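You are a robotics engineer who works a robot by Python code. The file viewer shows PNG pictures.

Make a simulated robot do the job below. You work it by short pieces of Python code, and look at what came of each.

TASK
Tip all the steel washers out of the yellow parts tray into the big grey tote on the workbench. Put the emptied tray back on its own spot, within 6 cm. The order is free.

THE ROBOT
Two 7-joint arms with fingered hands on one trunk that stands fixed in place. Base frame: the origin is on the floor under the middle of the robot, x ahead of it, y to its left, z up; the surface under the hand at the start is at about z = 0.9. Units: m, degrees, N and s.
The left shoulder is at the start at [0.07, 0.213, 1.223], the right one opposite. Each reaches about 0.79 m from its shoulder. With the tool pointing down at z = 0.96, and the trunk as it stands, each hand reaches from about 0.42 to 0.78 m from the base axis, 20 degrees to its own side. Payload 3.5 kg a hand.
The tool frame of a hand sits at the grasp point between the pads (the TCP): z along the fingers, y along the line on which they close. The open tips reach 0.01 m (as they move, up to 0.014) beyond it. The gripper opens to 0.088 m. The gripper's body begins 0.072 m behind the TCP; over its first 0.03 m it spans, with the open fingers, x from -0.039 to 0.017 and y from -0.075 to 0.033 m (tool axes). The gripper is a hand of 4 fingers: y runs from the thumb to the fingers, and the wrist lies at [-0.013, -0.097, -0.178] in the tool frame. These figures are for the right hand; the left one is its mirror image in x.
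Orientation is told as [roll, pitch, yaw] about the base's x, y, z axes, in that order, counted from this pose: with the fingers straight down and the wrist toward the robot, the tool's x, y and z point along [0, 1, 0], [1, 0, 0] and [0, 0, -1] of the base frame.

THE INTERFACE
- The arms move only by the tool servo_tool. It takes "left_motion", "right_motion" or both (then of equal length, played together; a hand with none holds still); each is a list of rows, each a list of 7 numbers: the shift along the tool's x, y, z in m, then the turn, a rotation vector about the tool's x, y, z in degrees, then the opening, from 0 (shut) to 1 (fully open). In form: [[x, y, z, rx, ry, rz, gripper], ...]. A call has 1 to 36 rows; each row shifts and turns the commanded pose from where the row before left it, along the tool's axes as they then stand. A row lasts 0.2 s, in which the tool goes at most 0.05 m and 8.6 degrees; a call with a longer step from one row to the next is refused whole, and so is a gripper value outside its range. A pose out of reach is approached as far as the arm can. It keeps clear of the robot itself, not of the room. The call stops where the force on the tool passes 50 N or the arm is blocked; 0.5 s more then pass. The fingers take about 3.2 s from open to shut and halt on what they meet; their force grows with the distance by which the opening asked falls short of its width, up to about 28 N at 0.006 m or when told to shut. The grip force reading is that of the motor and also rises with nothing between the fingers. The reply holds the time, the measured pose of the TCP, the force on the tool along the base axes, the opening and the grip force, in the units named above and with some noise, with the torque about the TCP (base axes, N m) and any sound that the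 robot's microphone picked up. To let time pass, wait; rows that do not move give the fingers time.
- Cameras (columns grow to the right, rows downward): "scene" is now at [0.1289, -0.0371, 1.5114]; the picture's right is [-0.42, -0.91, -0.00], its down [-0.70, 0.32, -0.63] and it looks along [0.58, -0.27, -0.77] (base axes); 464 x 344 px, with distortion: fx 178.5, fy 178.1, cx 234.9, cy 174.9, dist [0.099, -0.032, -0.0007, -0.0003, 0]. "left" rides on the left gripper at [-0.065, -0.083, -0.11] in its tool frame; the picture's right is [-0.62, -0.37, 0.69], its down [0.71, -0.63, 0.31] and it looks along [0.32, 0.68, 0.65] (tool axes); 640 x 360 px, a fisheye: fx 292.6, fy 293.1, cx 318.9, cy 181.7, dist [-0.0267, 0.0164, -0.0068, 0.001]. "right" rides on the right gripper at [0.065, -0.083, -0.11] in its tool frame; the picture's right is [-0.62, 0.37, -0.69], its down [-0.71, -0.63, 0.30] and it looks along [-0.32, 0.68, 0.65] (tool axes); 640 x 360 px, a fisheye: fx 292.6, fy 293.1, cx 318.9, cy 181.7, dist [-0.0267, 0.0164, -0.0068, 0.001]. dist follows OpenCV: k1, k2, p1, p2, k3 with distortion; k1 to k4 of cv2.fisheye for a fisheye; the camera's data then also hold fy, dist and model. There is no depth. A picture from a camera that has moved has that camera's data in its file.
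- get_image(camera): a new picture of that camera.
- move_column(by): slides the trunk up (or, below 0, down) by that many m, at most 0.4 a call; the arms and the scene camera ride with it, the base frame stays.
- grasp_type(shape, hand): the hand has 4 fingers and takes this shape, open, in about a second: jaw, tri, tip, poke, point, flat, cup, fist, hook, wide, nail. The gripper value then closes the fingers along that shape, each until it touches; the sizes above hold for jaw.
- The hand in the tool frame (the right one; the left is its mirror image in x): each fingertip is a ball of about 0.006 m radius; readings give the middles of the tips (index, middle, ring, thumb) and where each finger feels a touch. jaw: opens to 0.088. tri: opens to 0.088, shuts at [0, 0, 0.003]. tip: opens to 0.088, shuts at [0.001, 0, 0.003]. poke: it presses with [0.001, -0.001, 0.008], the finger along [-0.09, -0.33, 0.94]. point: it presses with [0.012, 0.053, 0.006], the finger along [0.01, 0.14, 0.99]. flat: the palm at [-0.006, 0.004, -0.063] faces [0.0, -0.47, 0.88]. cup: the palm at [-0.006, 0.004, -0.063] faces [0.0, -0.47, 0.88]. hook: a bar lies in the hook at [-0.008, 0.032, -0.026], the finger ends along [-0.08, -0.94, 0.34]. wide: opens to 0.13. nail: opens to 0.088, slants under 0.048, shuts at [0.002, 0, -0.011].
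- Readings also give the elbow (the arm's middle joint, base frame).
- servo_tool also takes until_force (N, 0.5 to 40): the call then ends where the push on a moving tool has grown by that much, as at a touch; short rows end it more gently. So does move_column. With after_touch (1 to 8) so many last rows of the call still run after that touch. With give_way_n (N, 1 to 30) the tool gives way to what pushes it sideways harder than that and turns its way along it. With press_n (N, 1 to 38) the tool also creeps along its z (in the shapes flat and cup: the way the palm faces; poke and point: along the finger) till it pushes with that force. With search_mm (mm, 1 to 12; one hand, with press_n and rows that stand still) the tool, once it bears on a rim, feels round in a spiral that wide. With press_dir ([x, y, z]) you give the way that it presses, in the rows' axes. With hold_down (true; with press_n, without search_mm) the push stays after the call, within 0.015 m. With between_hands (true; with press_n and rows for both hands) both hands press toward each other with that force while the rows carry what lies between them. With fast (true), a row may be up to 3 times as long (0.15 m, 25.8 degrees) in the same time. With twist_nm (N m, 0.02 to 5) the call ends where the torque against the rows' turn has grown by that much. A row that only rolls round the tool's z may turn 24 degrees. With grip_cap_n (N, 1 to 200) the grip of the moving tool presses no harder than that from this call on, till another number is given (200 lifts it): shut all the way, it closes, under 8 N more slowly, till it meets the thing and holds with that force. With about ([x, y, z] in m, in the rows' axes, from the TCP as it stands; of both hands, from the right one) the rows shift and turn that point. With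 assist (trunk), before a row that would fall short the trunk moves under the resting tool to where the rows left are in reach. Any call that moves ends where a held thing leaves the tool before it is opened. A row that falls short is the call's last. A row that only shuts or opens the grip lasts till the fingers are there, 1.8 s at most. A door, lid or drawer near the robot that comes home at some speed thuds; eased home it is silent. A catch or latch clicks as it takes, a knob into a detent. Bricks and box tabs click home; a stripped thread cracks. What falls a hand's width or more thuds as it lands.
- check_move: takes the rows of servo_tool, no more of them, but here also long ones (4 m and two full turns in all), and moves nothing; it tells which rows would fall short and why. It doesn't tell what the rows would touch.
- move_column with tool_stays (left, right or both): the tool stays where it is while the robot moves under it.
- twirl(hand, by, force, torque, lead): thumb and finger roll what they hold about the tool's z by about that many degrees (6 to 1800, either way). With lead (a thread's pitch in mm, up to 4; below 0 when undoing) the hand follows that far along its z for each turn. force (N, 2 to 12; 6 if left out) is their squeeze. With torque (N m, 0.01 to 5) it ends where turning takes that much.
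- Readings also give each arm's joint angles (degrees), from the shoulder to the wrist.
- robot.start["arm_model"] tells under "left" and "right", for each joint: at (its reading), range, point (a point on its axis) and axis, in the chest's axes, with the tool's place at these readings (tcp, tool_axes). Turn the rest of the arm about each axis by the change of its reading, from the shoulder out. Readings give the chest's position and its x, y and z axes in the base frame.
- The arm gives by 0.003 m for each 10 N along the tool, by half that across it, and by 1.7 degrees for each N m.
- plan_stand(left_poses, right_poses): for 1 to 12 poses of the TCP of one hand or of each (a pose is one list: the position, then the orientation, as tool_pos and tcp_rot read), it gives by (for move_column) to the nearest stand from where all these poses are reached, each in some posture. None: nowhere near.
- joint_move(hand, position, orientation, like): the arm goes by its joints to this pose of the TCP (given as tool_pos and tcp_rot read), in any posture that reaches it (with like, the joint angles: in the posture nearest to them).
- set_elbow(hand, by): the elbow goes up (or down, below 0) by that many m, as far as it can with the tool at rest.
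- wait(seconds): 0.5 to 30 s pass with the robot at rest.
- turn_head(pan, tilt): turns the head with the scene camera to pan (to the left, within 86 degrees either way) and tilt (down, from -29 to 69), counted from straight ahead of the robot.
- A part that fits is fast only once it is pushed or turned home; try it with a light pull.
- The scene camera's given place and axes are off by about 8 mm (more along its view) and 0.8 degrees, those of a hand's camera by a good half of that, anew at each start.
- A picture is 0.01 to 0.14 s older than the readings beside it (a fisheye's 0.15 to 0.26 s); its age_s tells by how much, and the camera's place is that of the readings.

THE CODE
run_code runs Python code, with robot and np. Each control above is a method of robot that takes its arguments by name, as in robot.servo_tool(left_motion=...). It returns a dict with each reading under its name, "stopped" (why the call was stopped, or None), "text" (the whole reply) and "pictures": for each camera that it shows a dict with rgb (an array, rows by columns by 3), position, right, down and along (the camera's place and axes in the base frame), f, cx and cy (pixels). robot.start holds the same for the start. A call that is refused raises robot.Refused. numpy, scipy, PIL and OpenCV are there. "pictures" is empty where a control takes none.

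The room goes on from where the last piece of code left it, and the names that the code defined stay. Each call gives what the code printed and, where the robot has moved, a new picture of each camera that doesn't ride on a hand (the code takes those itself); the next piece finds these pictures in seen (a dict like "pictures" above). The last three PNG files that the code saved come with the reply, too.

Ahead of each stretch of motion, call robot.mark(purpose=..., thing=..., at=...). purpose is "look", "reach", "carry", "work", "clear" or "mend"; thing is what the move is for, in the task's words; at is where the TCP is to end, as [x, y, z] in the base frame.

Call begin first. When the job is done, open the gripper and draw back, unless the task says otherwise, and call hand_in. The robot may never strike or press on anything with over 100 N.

Request:
begin()

```text
The code runs in /workdir/runs/start0.
time: 0.0
left_tool_pos: [0.5354, -0.0468, 1.2643]
left_tcp_rot: [0.1, 0.1, 0.1]
left_wrist_force: [0.2, 0.1, -0.6]
left_wrist_torque: [0.02, 0.03, 0.01]
left_finger_gap: 0.0877
left_grasp_force: 0.0
left_shape: jaw
left_fingertips: [[-0.0051, 0.0489, 0.0013], [0.009, 0.0497, 0.0029], [0.0229, 0.0491, 0.0002], [-0.0006, -0.0501, 0.0012]]
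left_joint angles: [155.8, -13.4, 42.4, 74.2, 41.8, -40.4, 3.4]
left_elbow: [0.2014, 0.1259, 1.473]
right_tool_pos: [0.3376, -0.45, 1.2648]
right_tcp_rot: [-0.1, 0.2, 0.0]
right_wrist_force: [-0.1, -0.3, 0.5]
right_wrist_torque: [-0.01, 0.03, -0.01]
right_finger_gap: 0.0877
right_grasp_force: 0.1
right_shape: jaw
right_fingertips: [[0.0049, 0.0486, 0.0021], [-0.0082, 0.0495, 0.003], [-0.0225, 0.05, -0.0001], [-0.0005, -0.0497, 0.0006]]
right_joint angles: [168.3, -2.2, -78.6, 109.2, -65.7, -35.6, -20.7]
right_elbow: [0.1349, -0.2314, 1.5111]
trunk travel left (down, up): [-0.786, 0.054]
chest position: [0.0022, -0.0027, 1.223]
chest axes: [[1.0, 0.0004, -0.0022], [-0.0004, 1.0, 0.0015], [0.0022, -0.0015, 1.0]]
head pan, tilt: [-24.8, 50.5]
at 0 s; pictures: scene
```

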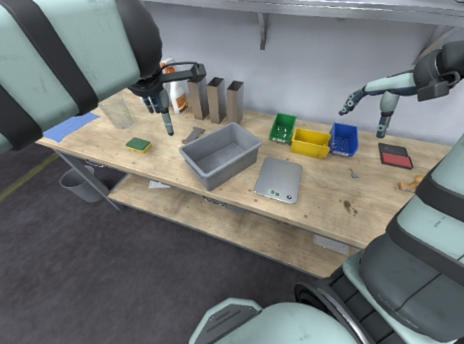

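```python
import cv2, json
from PIL import Image
print(robot.start.keys())
print(robot.start['arm_model'])
sc = robot.get_image(camera='scene')
print(sc.keys(), sc['text'])
p = sc['pictures']['scene']
print({k:v for k,v in p.items() if k!='rgb'})
im = Image.fromarray(p['rgb'])
im.resize((464*3,344*3),Image.LANCZOS).save('scene.png')
for c in ['left','right']:
    r = robot.get_image(camera=c)
    q = r['pictures'][c]
    print({k:v for k,v in q.items() if k!='rgb'})
    Image.fromarray(q['rgb']).resize((1280,720),Image.LANCZOS).save(c+'.png')
    globals()['P0_'+c]=q
P0_scene=p
```

```text
dict_keys(['stopped', 'text', 'time', 'left_tool_pos', 'left_tcp_rot', 'left_wrist_force', 'left_wrist_torque', 'left_finger_gap', 'left_grasp_force', 'left_shape', 'left_fingertips', 'left_joint angles', 'left_elbow', 'right_tool_pos', 'right_tcp_rot', 'right_wrist_force', 'right_wrist_torque', 'right_finger_gap', 'right_grasp_force', 'right_shape', 'right_fingertips', 'right_joint angles', 'right_elbow', 'trunk travel left (down, up)', 'chest position', 'chest axes', 'head pan, tilt', 'pictures', 'arm_model'])
{'left': {'at': [155.85, -13.43, 42.36, 74.16, 41.81, -40.39, 3.38], 'range': [[-66.0, 170.0], [-23.0, 147.0], [-147.0, 147.0], [2.0, 144.0], [-84.0, 84.0], [-115.0, 115.0], [-172.0, 172.0]], 'point': [[0.0673, 0.1472, 0.0001], [0.0673, 0.2147, 0.0], [0.1023, 0.1943, 0.0787], [0.2018, 0.1276, 0.2494], [0.3623, -0.0274, 0.237], [0.4328, -0.0302, 0.2214], [0.4661, -0.0303, 0.1776]], 'axis': [[0.0, -1.0, 0.0015], [-0.9134, 0.0006, 0.4071], [-0.396, 0.2309, -0.8887], [0.6852, 0.7186, -0.1186], [0.2141, -0.043, 0.9759], [-0.0466, -0.9983, -0.0338], [-0.6044, 0.0013, 0.7967]], 'slides': [False, False, False, False, False, False, False], 'tcp': [0.5303, -0.0431, 0.044], 'tool_axes':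 [[-0.0004, 1.0, -0.0019], [1.0, 0.0004, 0.0032], [0.0032, -0.0019, -1.0]]}, 'right': {'at': [168.33, -2.17, -78.55, 109.19, -65.65, -35.58, -20.67], 'range': [[-66.0, 170.0], [-23.0, 147.0], [-147.0, 147.0], [2.0, 144.0], [-84.0, 84.0], [-115.0, 115.0], [-172.0, 172.0]], 'point': [[0.0673, -0.1436, 0.0005], [0.0673, -0.2111, 0.0006], [0.085, -0.2076, 0.0873], [0.1321, -0.2278, 0.2895], [0.1672, -0.4438, 0.2445], [0.2341, -0.4587, 0.2214], [0.2673, -0.4589, 0.1776]], 'axis': [[0.0, -1.0, 0.0015], [0.9798, -0.0003, -0.2001], [0.1999, 0.0394, 0.979], [0.9588, 0.198, -0.2038], [-0.2552, 0.2848, -0.924], [-0.2814, -0.9361, -0.2108], [0.6039, -0.0021, -0.7971]], 'slides': [False, False, False, False, False, False, False], 'tcp': [0.3314, -0.4466, 0.0438], 'tool_axes': [[0.0001, 1.0, -0.0025], [1.0, -0.0001, 0.0026], [0.0026, -0.0025, -1.0]]}}
dict_keys(['stopped', 'text', 'taken', 'pictures']) taken
{'position': array([ 0.1289, -0.0371,  1.5114]), 'right': array([-4.192e-01, -9.079e-01, -4.000e-04]), 'down': array([-0.7019,  0.3243, -0.6342]), 'along': array([ 0.5759, -0.2655, -0.7732]), 'f': 178.5, 'cx': 234.9, 'cy': 174.9, 'fy': 178.1, 'dist': array([ 0.099 , -0.032 , -0.0007, -0.0003,  0.    ]), 'model': 'radial', 'age_s': 0.027}
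{'position': array([ 0.4519, -0.1136,  1.3733]), 'right': array([-0.3681, -0.6193, -0.6935]), 'down': array([-0.6322,  0.7137, -0.3018]), 'along': array([ 0.6818,  0.3273, -0.6543]), 'f': 292.6, 'cx': 318.9, 'cy': 181.7, 'fy': 293.1, 'dist': array([-0.0267,  0.0164, -0.0068,  0.001 ]), 'model': 'fisheye', 'age_s': 0.219}
{'position': array([ 0.2545, -0.3846,  1.3757]), 'right': array([ 0.3697, -0.6207,  0.6915]), 'down': array([-0.6298, -0.7145, -0.3047]), 'along': array([ 0.6831, -0.3228, -0.655 ]), 'f': 292.6, 'cx': 318.9, 'cy': 181.7, 'fy': 293.1, 'dist': array([-0.0267,  0.0164, -0.0068,  0.001 ]), 'model': 'fisheye', 'age_s': 0.184}
at 0 s; pictures: scene.png, left.png, right.png
```

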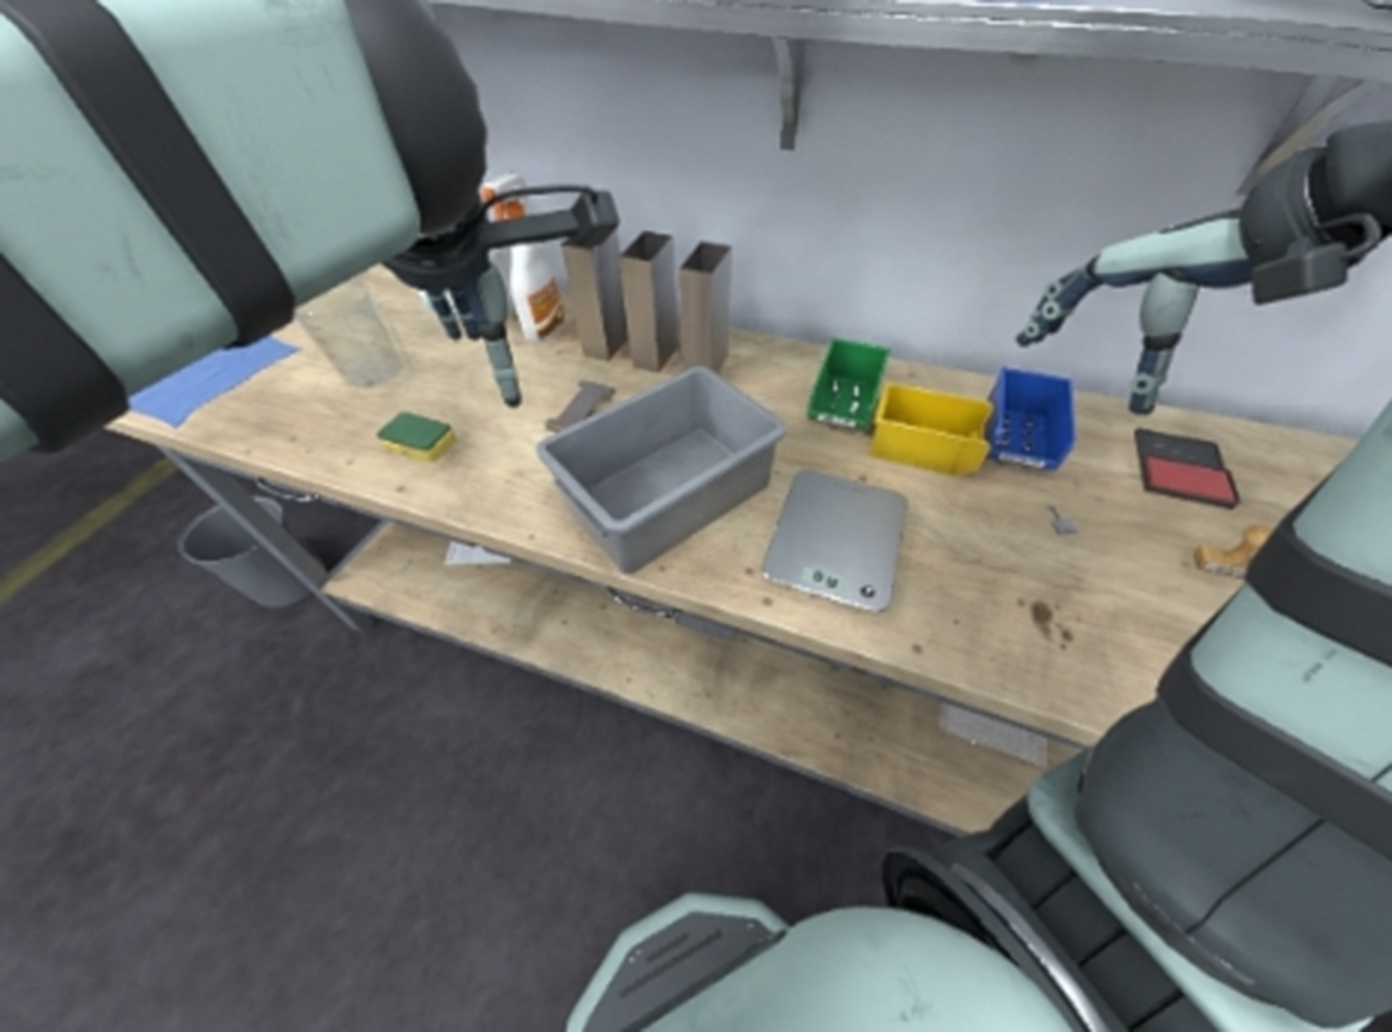

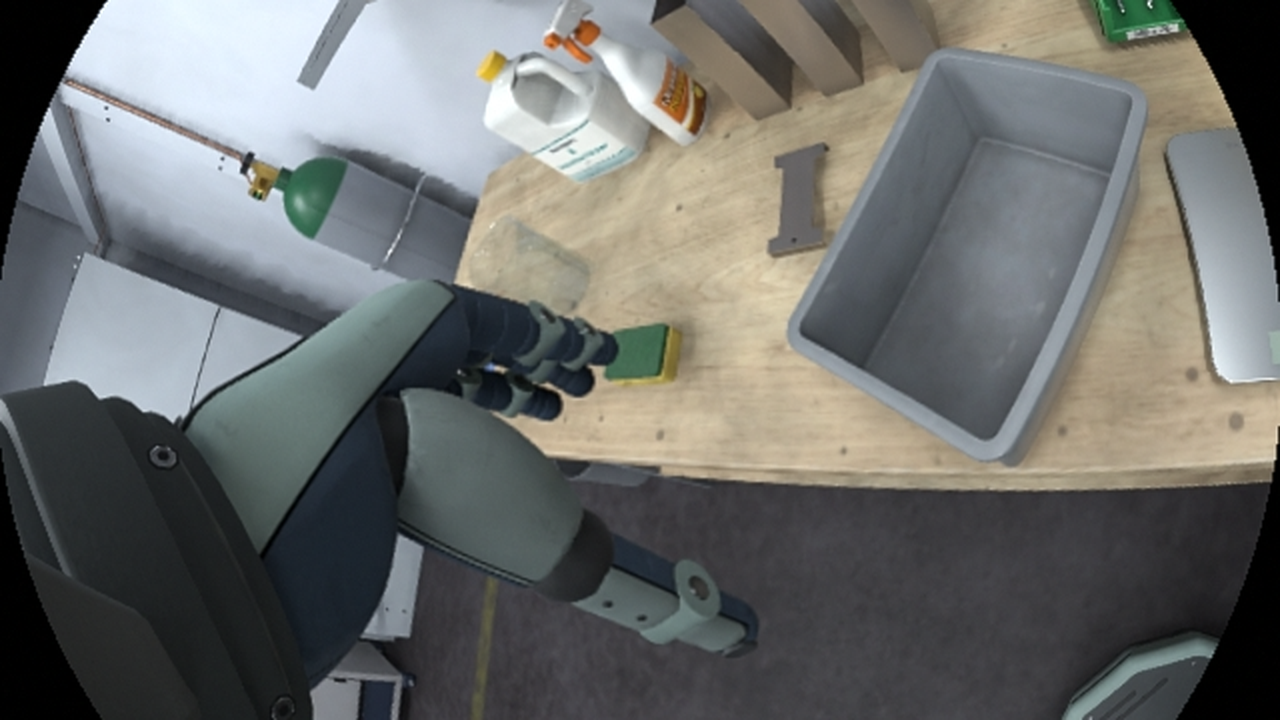

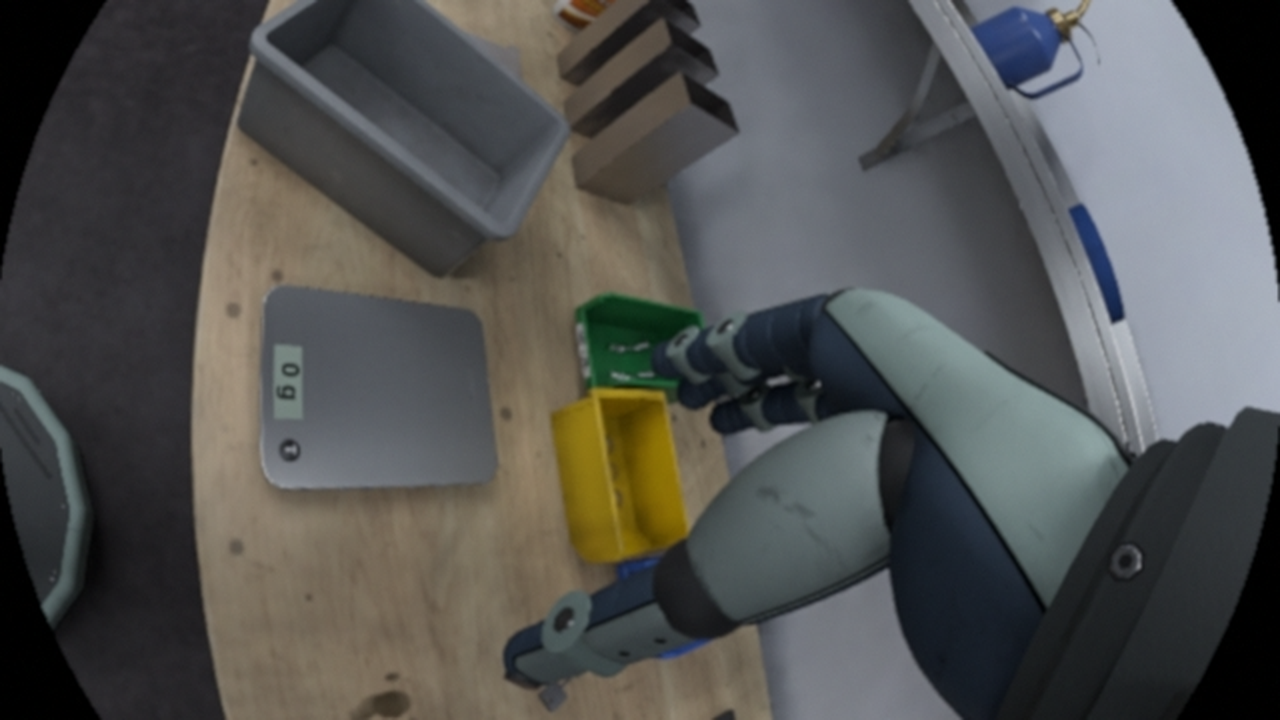

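```python
from scipy.spatial.transform import Rotation as Rot
def grab(c,n=6):
    ims=[];
    for i in range(n):
        q=robot.get_image(camera=c)['pictures'][c]; ims.append(q['rgb'].astype(float))
    q=dict(q); q['rgb']=np.clip(np.mean(ims,0),0,255).astype(np.uint8); return q
def Km(p): return np.array([[p['f'],0,p['cx']],[0,p['fy'],p['cy']],[0,0,1.]])
def camR(p): return np.stack([p['right'],p['down'],p['along']],1)
def ray(p,u,v):
    pts=np.array([[[u,v]]],float)
    if p['model']=='fisheye': n=cv2.fisheye.undistortPoints(pts,Km(p),np.array(p['dist'],float))
    else: n=cv2.undistortPointsIter(pts,Km(p),np.array(p['dist'],float),None,None,(3,100,1e-9))
    d=camR(p)@np.array([n[0,0,0],n[0,0,1],1]); return d/np.linalg.norm(d)
def onz(p,u,v,z):
    d=ray(p,u,v); o=np.array(p['position']); return o+d*(z-o[2])/d[2]
def proj(p,X):
    X=np.atleast_2d(np.array(X,float)); C=(X-p['position'])@camR(p)
    if p['model']=='fisheye':
        r=np.hypot(C[:,0],C[:,1]); th=np.arctan2(r,C[:,2]); k=p['dist']
        td=th*(1+k[0]*th**2+k[1]*th**4+k[2]*th**6+k[3]*th**8)
        return np.stack([p['f']*td*C[:,0]/r+p['cx'],p['fy']*td*C[:,1]/r+p['cy']],1)
    uv,_=cv2.projectPoints(C,np.zeros(3),np.zeros(3),Km(p),np.array(p['dist'],float)); return uv[:,0]
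def tri(*obs):
    A=np.zeros((3,3));b=np.zeros(3)
    for p,u,v in obs:
        d=ray(p,u,v);M=np.eye(3)-np.outer(d,d);A+=M;b+=M@p['position']
    X=np.linalg.solve(A,b)
    return X,[round(float(np.linalg.norm(np.cross(X-p['position'],ray(p,u,v)))),4) for p,u,v in obs]
from PIL import ImageDraw
def crop(p,box,s,name,lines=None,grid=10,gain=1.0):
    im=Image.fromarray(np.clip(p['rgb']*gain,0,255).astype(np.uint8)).crop(box); im=im.resize((im.width*s,im.height*s),Image.BICUBIC)
    d=ImageDraw.Draw(im)
    f=lambda u,v:((u-box[0]+.5)*s,(v-box[1]+.5)*s)
    if grid:
        for u in range((box[0]//grid+1)*grid,box[2],grid):
            x=f(u,0)[0]; d.line([(x,0),(x,8)],fill='red'); d.text((x+2,8),str(u),fill='red')
            for v in range((box[1]//grid+1)*grid,box[3],grid):
                x,y=f(u,v); d.ellipse([x-1,y-1,x+1,y+1],fill='red')
        for v in range((box[1]//grid+1)*grid,box[3],grid):
            y=f(0,v)[1]; d.line([(0,y),(8,y)],fill='red'); d.text((10,y-5),str(v),fill='red')
    for L in (lines or []):
        L=np.array(L,float); pts=np.concatenate([np.linspace(L[i],L[i+1],12) for i in range(len(L)-1)])
        d.line([f(*uv) for uv in proj(p,pts)],fill=(255,0,255))
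    im.save(name)
S0=grab('scene',10); R0=grab('right',8); L0=grab('left',6)
crop(S0,(260,103,370,168),12,'a.png')
crop(R0,(255,135,385,335),6,'b.png',gain=1.3)
crop(S0,(170,110,310,210),9,'c.png')
```

```text
at 0 s; pictures: a.png, b.png, c.png
```

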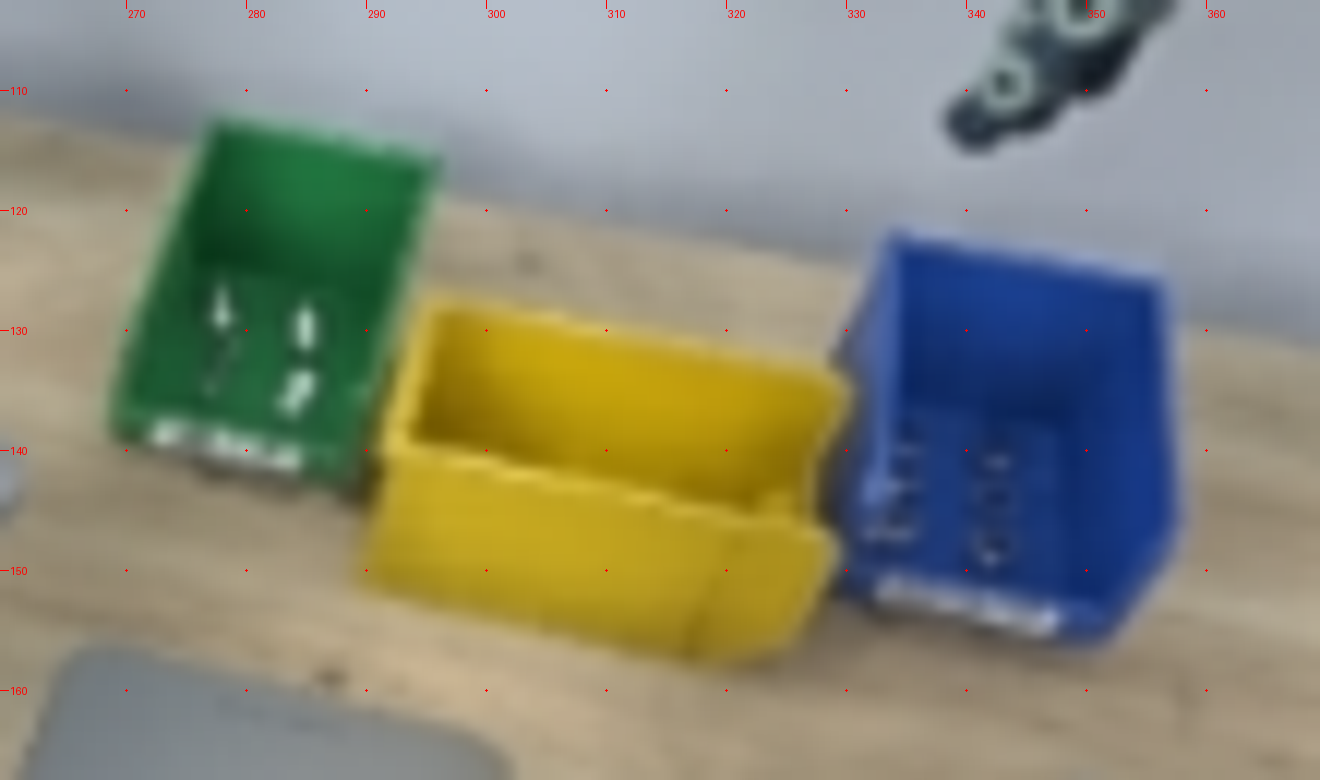

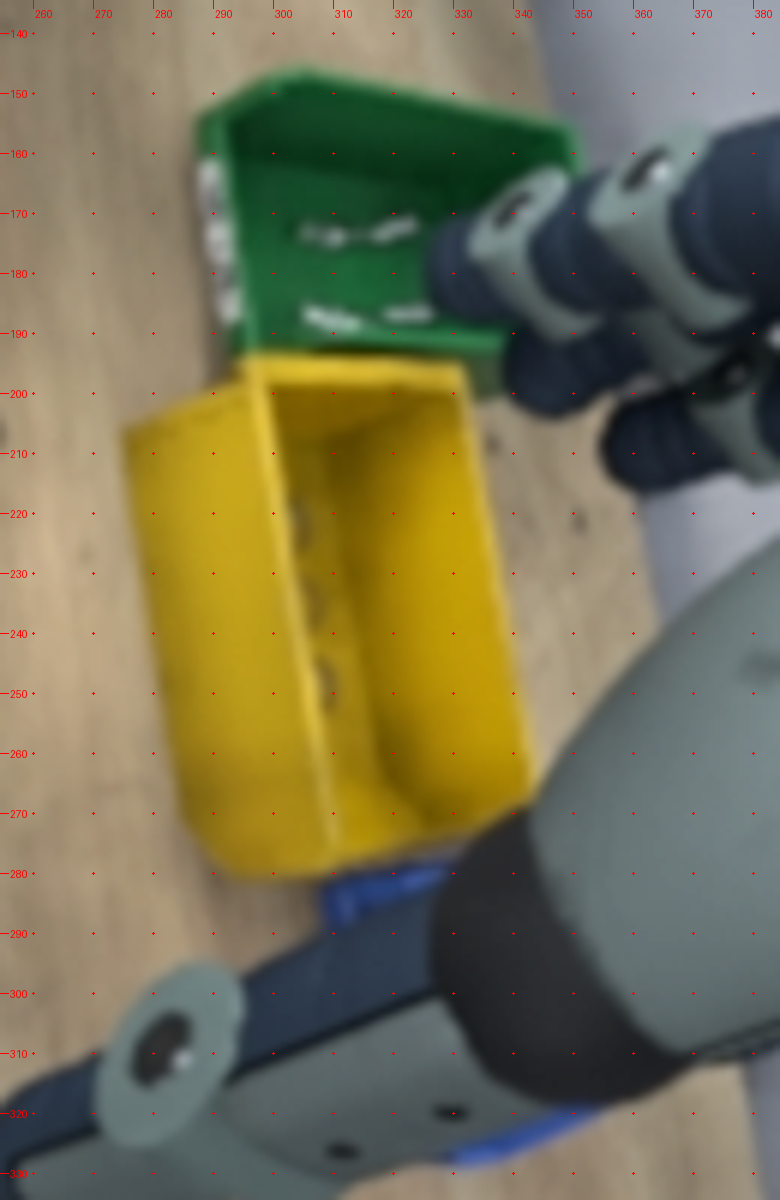

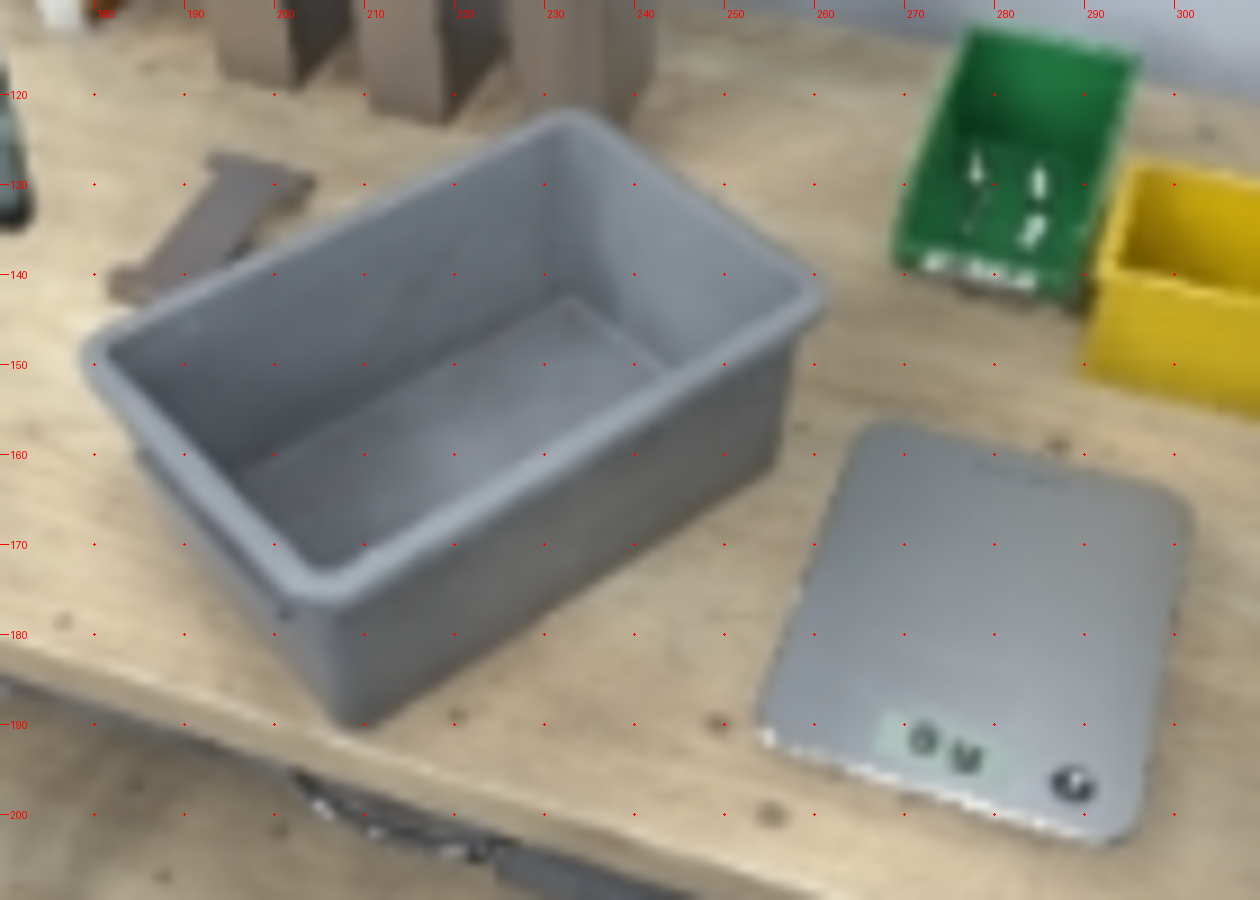

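```python
np.set_printoptions(precision=4,suppress=True)
for n,a,b in [('back top near',(291.5,139.8),(295,193.5)),('back top far',(294.5,127),(331.5,195)),('back bot near',(289.3,151.5),(275,206.5)),('bot kink',(317,157.5),(285,270)),('near tip',(329.5,148),(310.5,279)),
 ('knot1',(287,159),(252.7,206.5)),('knot2',(255.3,200),(116.5,155)),('knot3',(249.3,190),(138,137.3)),('button',(288.7,196.7),(144.7,225)),('knot4',(305.5,216),(118,273.5))]:
    print(n,*tri((S0,*a),(R0,*b)))
print('L knots',*tri((S0,255.3,200),(L0,618,210.5)),*tri((S0,249.3,190),(L0,596,187)))
print('L-R knots',*tri((R0,116.5,155),(L0,618,210.5)),*tri((R0,138,137.3),(L0,596,187)))
print('tote')
print(*tri((S0,205.5,175),(L0,496,227),(R0,128,20)))
print(*tri((S0,260.5,142),(L0,569,46),(R0,251,116)))
print(*tri((S0,233,122.5),(L0,469,27),(R0,282,63)))
print(*tri((S0,179.5,149),(L0,397,166)))
crop(R0,(100,0,380,180),5,'b.png',gain=1.3)
crop(L0,(370,0,640,250),4,'c.png')
```

```text
back top near [ 0.6226 -0.56    0.9552] [0.0027, 0.0027]
back top far [ 0.7099 -0.6434  0.9445] [0.002, 0.002]
back bot near [ 0.6198 -0.5678  0.8796] [0.0028, 0.0028]
bot kink [ 0.5279 -0.6688  0.873 ] [0.0067, 0.0067]
near tip [ 0.5113 -0.691   0.942 ] [0.0041, 0.0041]
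knot1 [ 0.5797 -0.527   0.8791] [0.0038, 0.0038]
knot2 [ 0.4358 -0.2707  0.8889] [0.0028, 0.0028]
knot3 [ 0.4896 -0.2713  0.8888] [0.0024, 0.0024]
button [ 0.3843 -0.3902  0.9084] [0.0037, 0.0037]
knot4 [ 0.2971 -0.4067  0.8909] [0.0037, 0.0037]
L knots [ 0.4383 -0.2705  0.8902] [0.0005, 0.0005] [ 0.4918 -0.2713  0.8897] [0.0002, 0.0002]
L-R knots [ 0.4364 -0.2716  0.8844] [0.0021, 0.0021] [ 0.4906 -0.272   0.8847] [0.0019, 0.0019]
tote
[ 0.546  -0.1106  1.0092] [0.002, 0.0027, 0.0011]
[ 0.627  -0.3887  1.0022] [0.0015, 0.0015, 0.003]
[ 0.813  -0.3414  0.997 ] [0.002, 0.0013, 0.001]
[ 0.7231 -0.0617  1.0084] [0.0002, 0.0002]
at 0 s; pictures: b.png, c.png
```

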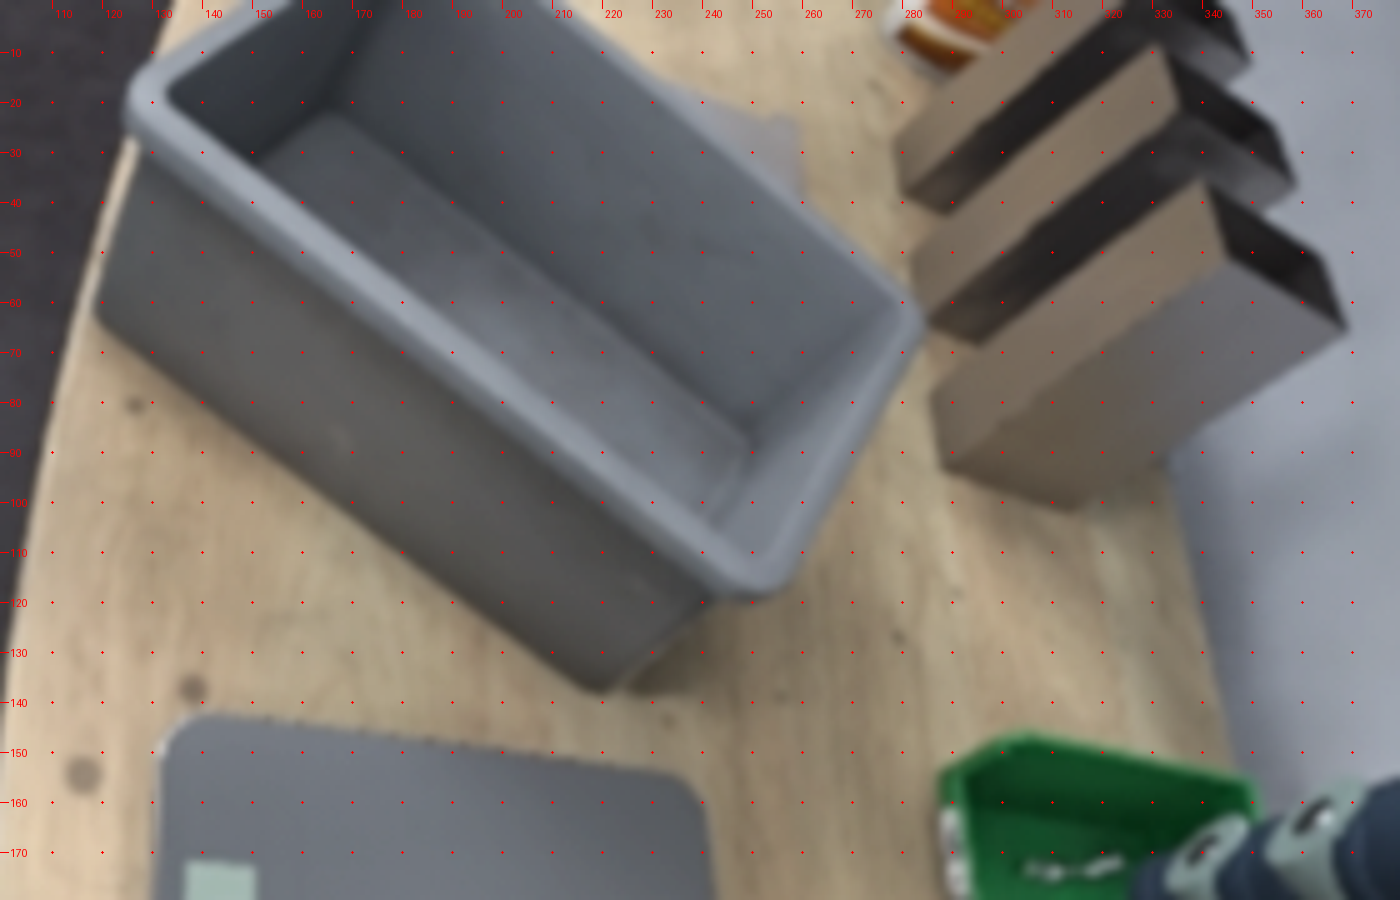

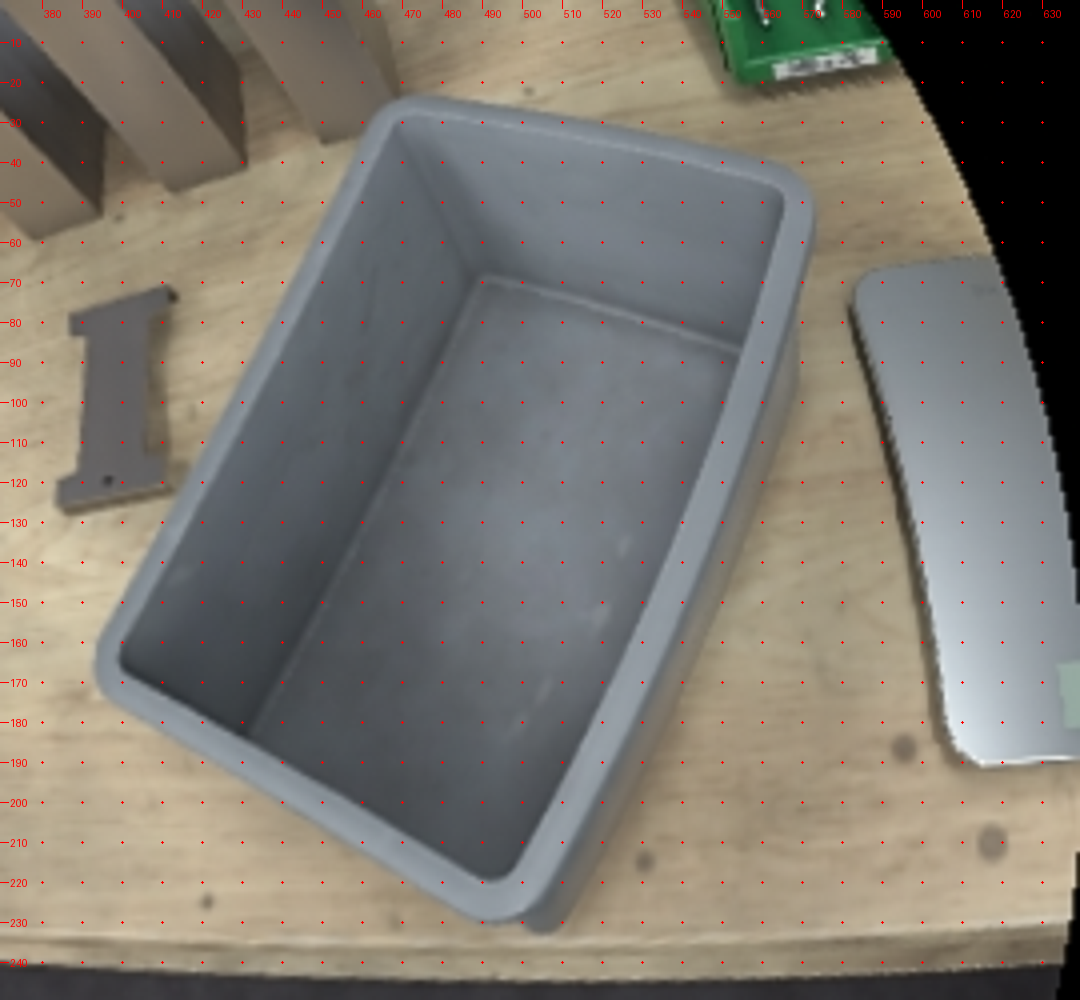

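```python
B=np.array([[0,1,0],[1,0,0],[0,0,-1.]]).T
def Rtool(rpy): return Rot.from_euler('xyz',rpy,degrees=True).as_matrix()@B
def rpy_of(R): return Rot.from_matrix(R@B.T).as_euler('xyz',degrees=True)
st=robot.start
def tips(st,h): return np.array(st[h+'_tool_pos'])+np.array(st[h+'_fingertips'])@Rtool(st[h+'_tcp_rot']).T
def ball(p,c,r=0.006):
    d=c-p['position']; d/=np.linalg.norm(d); a=np.cross(d,[0.3,0.2,1]); a/=np.linalg.norm(a); b=np.cross(d,a)
    return [c+r*(np.cos(t)*a+np.sin(t)*b) for t in np.linspace(0,2*np.pi,13)]
crop(S0,(330,80,410,145),12,'a.png',lines=[ball(S0,c) for c in tips(st,'right')])
crop(R0,(230,150,400,360),5,'b.png',lines=[ball(R0,c) for c in tips(st,'right')],gain=1.5)
crop(S0,(130,80,210,145),12,'c.png',lines=[ball(S0,c) for c in tips(st,'left')])
print(proj(S0,tips(st,'right')),proj(S0,tips(st,'left')),proj(R0,tips(st,'right')))
```

```text
[[343.39   110.9227]
 [347.1807 109.6993]
 [352.2872 106.9123]
 [382.6354 132.3171]] [[163.9657 108.3409]
 [158.2632 109.9599]
 [152.0047 110.2398]
 [171.3776 131.3359]] [[331.6015 173.3685]
 [343.3424 187.6377]
 [359.7846 201.0457]
 [264.9819 318.2028]]
at 0 s; pictures: a.png, b.png, c.png
```

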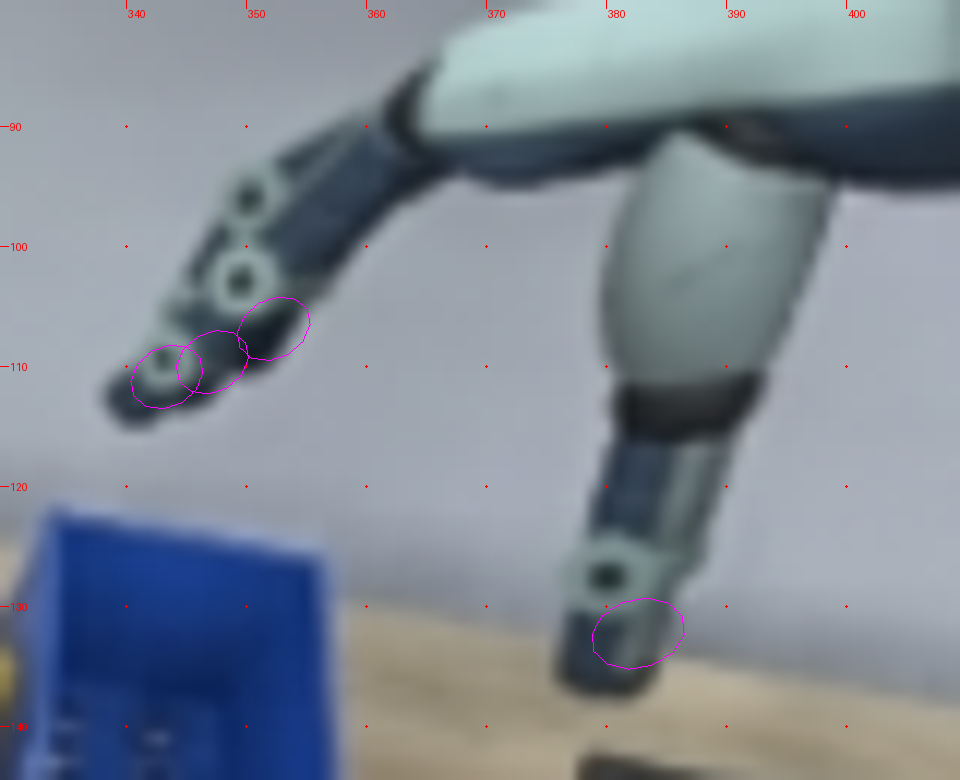

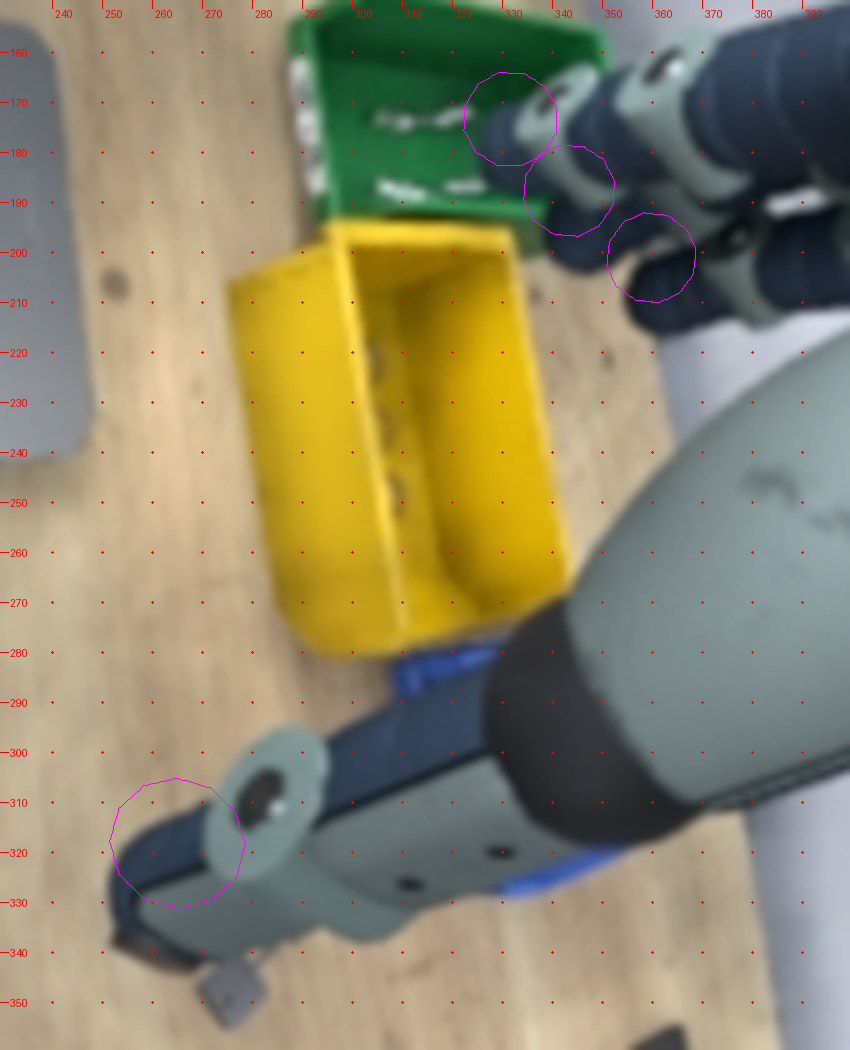

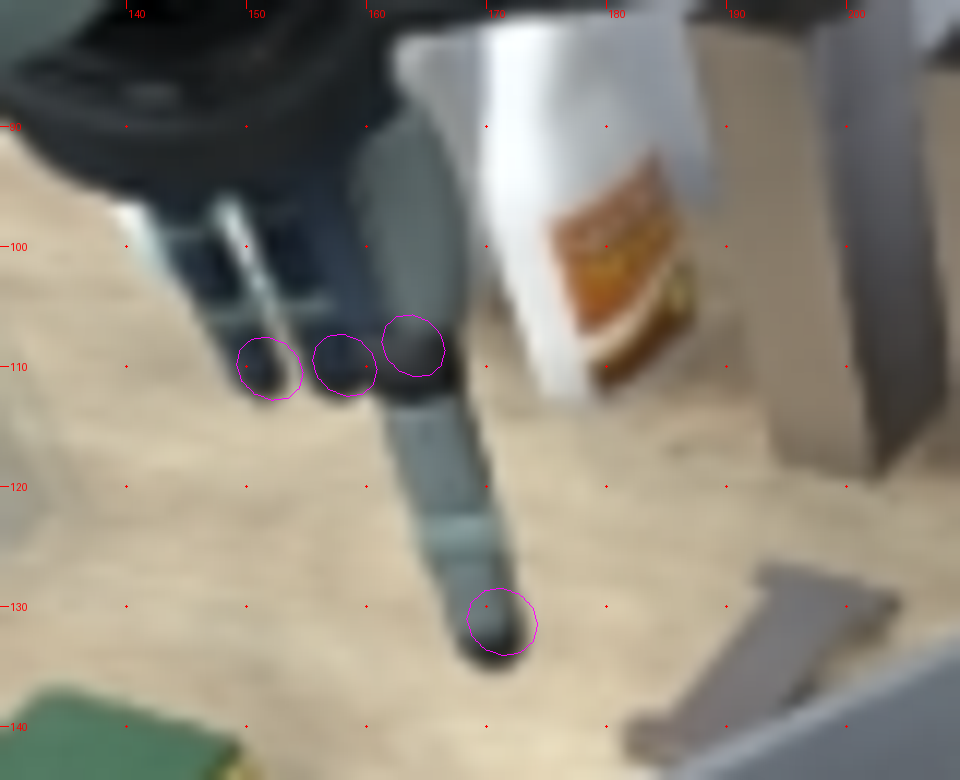

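```python
from scipy.optimize import least_squares
def blob(p,u,v,r=4):
    g=p['rgb'].astype(float).mean(2)
    for _ in range(4):
        ui,vi=int(round(u)),int(round(v)); w=g[vi-r:vi+r+1,ui-r:ui+r+1]
        t=(np.median(np.r_[w[0],w[-1],w[:,0],w[:,-1]])*0.7+w.min()*0.3); m=np.clip(t-w,0,None)
        yy,xx=np.mgrid[-r:r+1,-r:r+1]; u=ui+(m*xx).sum()/m.sum(); v=vi+(m*yy).sum()/m.sum()
    return round(u,2),round(v,2)
PIC={'S0':(S0,'scene'),'R0':(R0,'right'),'L0':(L0,'left')}
def corr(p,e):
    q=dict(p); C=camR(p); q['position']=p['position']+C@e[:3]; C=C@Rot.from_rotvec(e[3:]).as_matrix()
    q['right'],q['down'],q['along']=C.T; return q
table_pts=[
 {'S0':blob(S0,287,159,2),'R0':blob(R0,252.7,206.5,5)},
 {'S0':blob(S0,255.3,200,3),'R0':blob(R0,116.5,155,6),'L0':blob(L0,618,210.5,7)},
 {'S0':blob(S0,249.3,190,3),'R0':blob(R0,138,137.3,4),'L0':blob(L0,596,187,6)},
 {'S0':blob(S0,305.5,216,3),'R0':blob(R0,118,273.5,6)},
 {'S0':blob(S0,220.5,189,2),'R0':blob(R0,126.6,80.4,3),'L0':blob(L0,530.7,215,4)},
 {'S0':blob(S0,176.6,178.6,2),'L0':blob(L0,421.4,225,4)},
 {'S0':blob(S0,303.5,124.3,2),'R0':blob(R0,351,221.5,3)},
]
free_pts=[{'S0':(288.7,196.7),'R0':(144.7,225)},
 {'S0':(205.7,172.7),'L0':(492.5,219.5),'R0':(132.7,18.5)},
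 {'S0':(181.3,149),'L0':(399,165.5)},
 {'S0':(258.8,142),'L0':(564.5,47.5),'R0':(249.5,112)},
 {'S0':(233,123.7),'L0':(470,29.5),'R0':(279.5,61.5)}]
print(table_pts)
tr=tips(st,'right'); tl=tips(st,'left')
fixed=[('S0',tr[0],(341,112.7),1),('S0',tr[1],(344.8,111.2),1),('S0',tr[2],(350,108.3),1),('S0',tr[3],(380,134.3),1.3),('S0',tl[2],(151.3,110.3),1),('S0',tl[1],(157.6,110.2),1),('S0',tl[3],(170.6,132.3),1.3),
       ('R0',tr[0],(334.5,179),2.5),('R0',tr[1],(347,194.5),2.5),('R0',tr[2],(363.5,207.5),2.5),('R0',tr[3],(264.5,328),4)]
# tray model points: (a along from back to spout, b across from near to far, h)
def traypt(T,name,zt):
    x,y,yaw,L,W,H,Lr,hr=T
    b=np.array([np.cos(yaw),np.sin(yaw),0]); a=np.array([np.sin(yaw),-np.cos(yaw),0])
    A={'b':0,'k':L-Lr,'f':L}[name[0]]; Bb={'n':-W/2,'f':W/2}[name[1]]; h={'t':H,'b':0,'l':hr}[name[2]]
    return np.array([x,y,zt+h])+a*(A-L/2)+b*Bb
trayobs=[('S0','bnt',(291.3,139.9)),('S0','bft',(294.3,126.7)),('S0','bnb',(289.3,151.5)),('S0','knb',(317,157.5)),('S0','fnt',(329.7,147.3)),('S0','fft',(330.7,134)),('S0','fnl',(324.8,156.6)),('S0','ffl',(327.5,141)),
 ('R0','bnt',(295,193.5)),('R0','bft',(331.7,195)),('R0','bnb',(274.8,206.3)),('R0','knb',(285,270)),('R0','fnt',(310.5,279.5)),('R0','fnl',(293,280.5))]
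def BA(verbose=True):
    nt,nf=len(table_pts),len(free_pts)
    def init(d): return tri(*[(PIC[k][0],*uv) for k,uv in d.items()])[0]
    x0=np.r_[np.zeros(18),0.89,[0.6,-0.66,-0.72,0.17,0.1,0.07,0.03,0.02],np.concatenate([init(d)[:2] for d in table_pts]),np.concatenate([init(d) for d in free_pts])]
    def un(x):
        E={'scene':x[:6],'right':x[6:12],'left':x[12:18]}; return E,{k:corr(p,E[c]) for k,(p,c) in PIC.items()}
    def res(x):
        E,C=un(x); r=[]
        r+=list(x[:6]/np.r_[.005,.005,.008,[np.radians(.5)]*3])
        for i in (6,12): r+=list(x[i:i+6]/np.r_[.003,.003,.005,[np.radians(.35)]*3])
        zt=x[18]; r.append((zt-0.9)/0.02); T=x[19:27]
        for i,d in enumerate(table_pts):
            X=np.r_[x[27+2*i:29+2*i],zt]
            for k,uv in d.items(): r+=list((proj(C[k],X)[0]-uv)/(0.3 if k[0]=='S' else 0.6))
        o=27+2*nt
        for i,d in enumerate(free_pts):
            for k,uv in d.items(): r+=list((proj(C[k],x[o+3*i:o+3*i+3])[0]-uv)/(0.7 if k[0]=='S' else 1.3))
        for k,X,uv,s in fixed: r+=list((proj(C[k],X)[0]-uv)/s)
        for k,n,uv in trayobs: r+=list((proj(C[k],traypt(T,n,zt))[0]-uv)/(0.7 if k[0]=='S' else 1.2))
        return np.array(r)
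    s=least_squares(res,x0,loss='soft_l1',f_scale=1.5,x_scale=0.01)
    sd=np.sqrt(np.diag(np.linalg.inv(s.jac.T@s.jac)))
    E,C=un(s.x)
    if verbose:
        print('rms',np.sqrt(np.mean(s.fun**2)),'max',np.abs(s.fun).max(),np.abs(s.fun).argmax(),len(s.fun))
        for c in E: print(c,E[c][:3],np.degrees(E[c][3:]))
        print('zt',s.x[18],sd[18]); print('T',s.x[19:27],np.degrees(s.x[21]),'\nsd',sd[19:27]); print(s.x[27+2*nt:].reshape(-1,3))
    return E,C,s.x[18],s.x[19:27],s
E,C,zt,T,s=BA()
def traylines(T,zt):
    f=lambda *n:[traypt(T,k,zt) for k in n]
    return [f('bnt','fnt','fnl','knb','bnb','bnt'),f('bft','fft','ffl','kfb','bfb','bft'),f('bnt','bft'),f('bnb','bfb'),f('fnl','ffl'),f('knb','kfb')]
crop(C['S0'],(260,103,370,168),12,'a.png',lines=traylines(T,zt))
crop(C['R0'],(255,135,385,335),6,'b.png',gain=1.3,lines=traylines(T,zt))
```

```text
[{'S0': (np.float64(286.97), np.float64(159.23)), 'R0': (np.float64(252.42), np.float64(206.37))}, {'S0': (np.float64(255.25), np.float64(200.0)), 'R0': (np.float64(116.23), np.float64(154.49)), 'L0': (np.float64(617.56), np.float64(210.37))}, {'S0': (np.float64(249.35), np.float64(189.98)), 'R0': (np.float64(138.2), np.float64(137.54)), 'L0': (np.float64(595.47), np.float64(186.86))}, {'S0': (np.float64(305.31), np.float64(215.84)), 'R0': (np.float64(117.69), np.float64(273.36))}, {'S0': (np.float64(219.96), np.float64(188.6)), 'R0': (np.float64(127.44), np.float64(79.91)), 'L0': (np.float64(530.52), np.float64(214.86))}, {'S0': (np.float64(176.59), np.float64(178.62)), 'L0': (np.float64(421.38), np.float64(225.13))}, {'S0': (np.float64(303.55), np.float64(124.57)), 'R0': (np.float64(351.08), np.float64(221.48))}]
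rms 0.5445437283491752 max 2.275522416640245 105 129
scene [ 0.0019 -0.0027 -0.0036] [-0.2331  0.1265 -0.1512]
right [-0.0016 -0.0024  0.0023] [ 0.4234  0.0815 -0.3851]
left [ 0.0019 -0.0002 -0.0047] [0.1794 0.174  0.3806]
zt 0.8974515483207209 0.0048226176050154765
T [ 0.5924 -0.6477 -0.7728  0.1643  0.1056  0.0709  0.0259  0.0209] -44.27716908684616 
sd [0.0047 0.005  0.0137 0.0025 0.0038 0.0026 0.0026 0.0036]
[[ 0.3822 -0.3892  0.917 ]
 [ 0.5493 -0.1153  1.0167]
 [ 0.7146 -0.0695  1.0122]
 [ 0.6201 -0.3778  1.0142]
 [ 0.7856 -0.3318  1.0133]]
at 0 s; pictures: a.png, b.png
```

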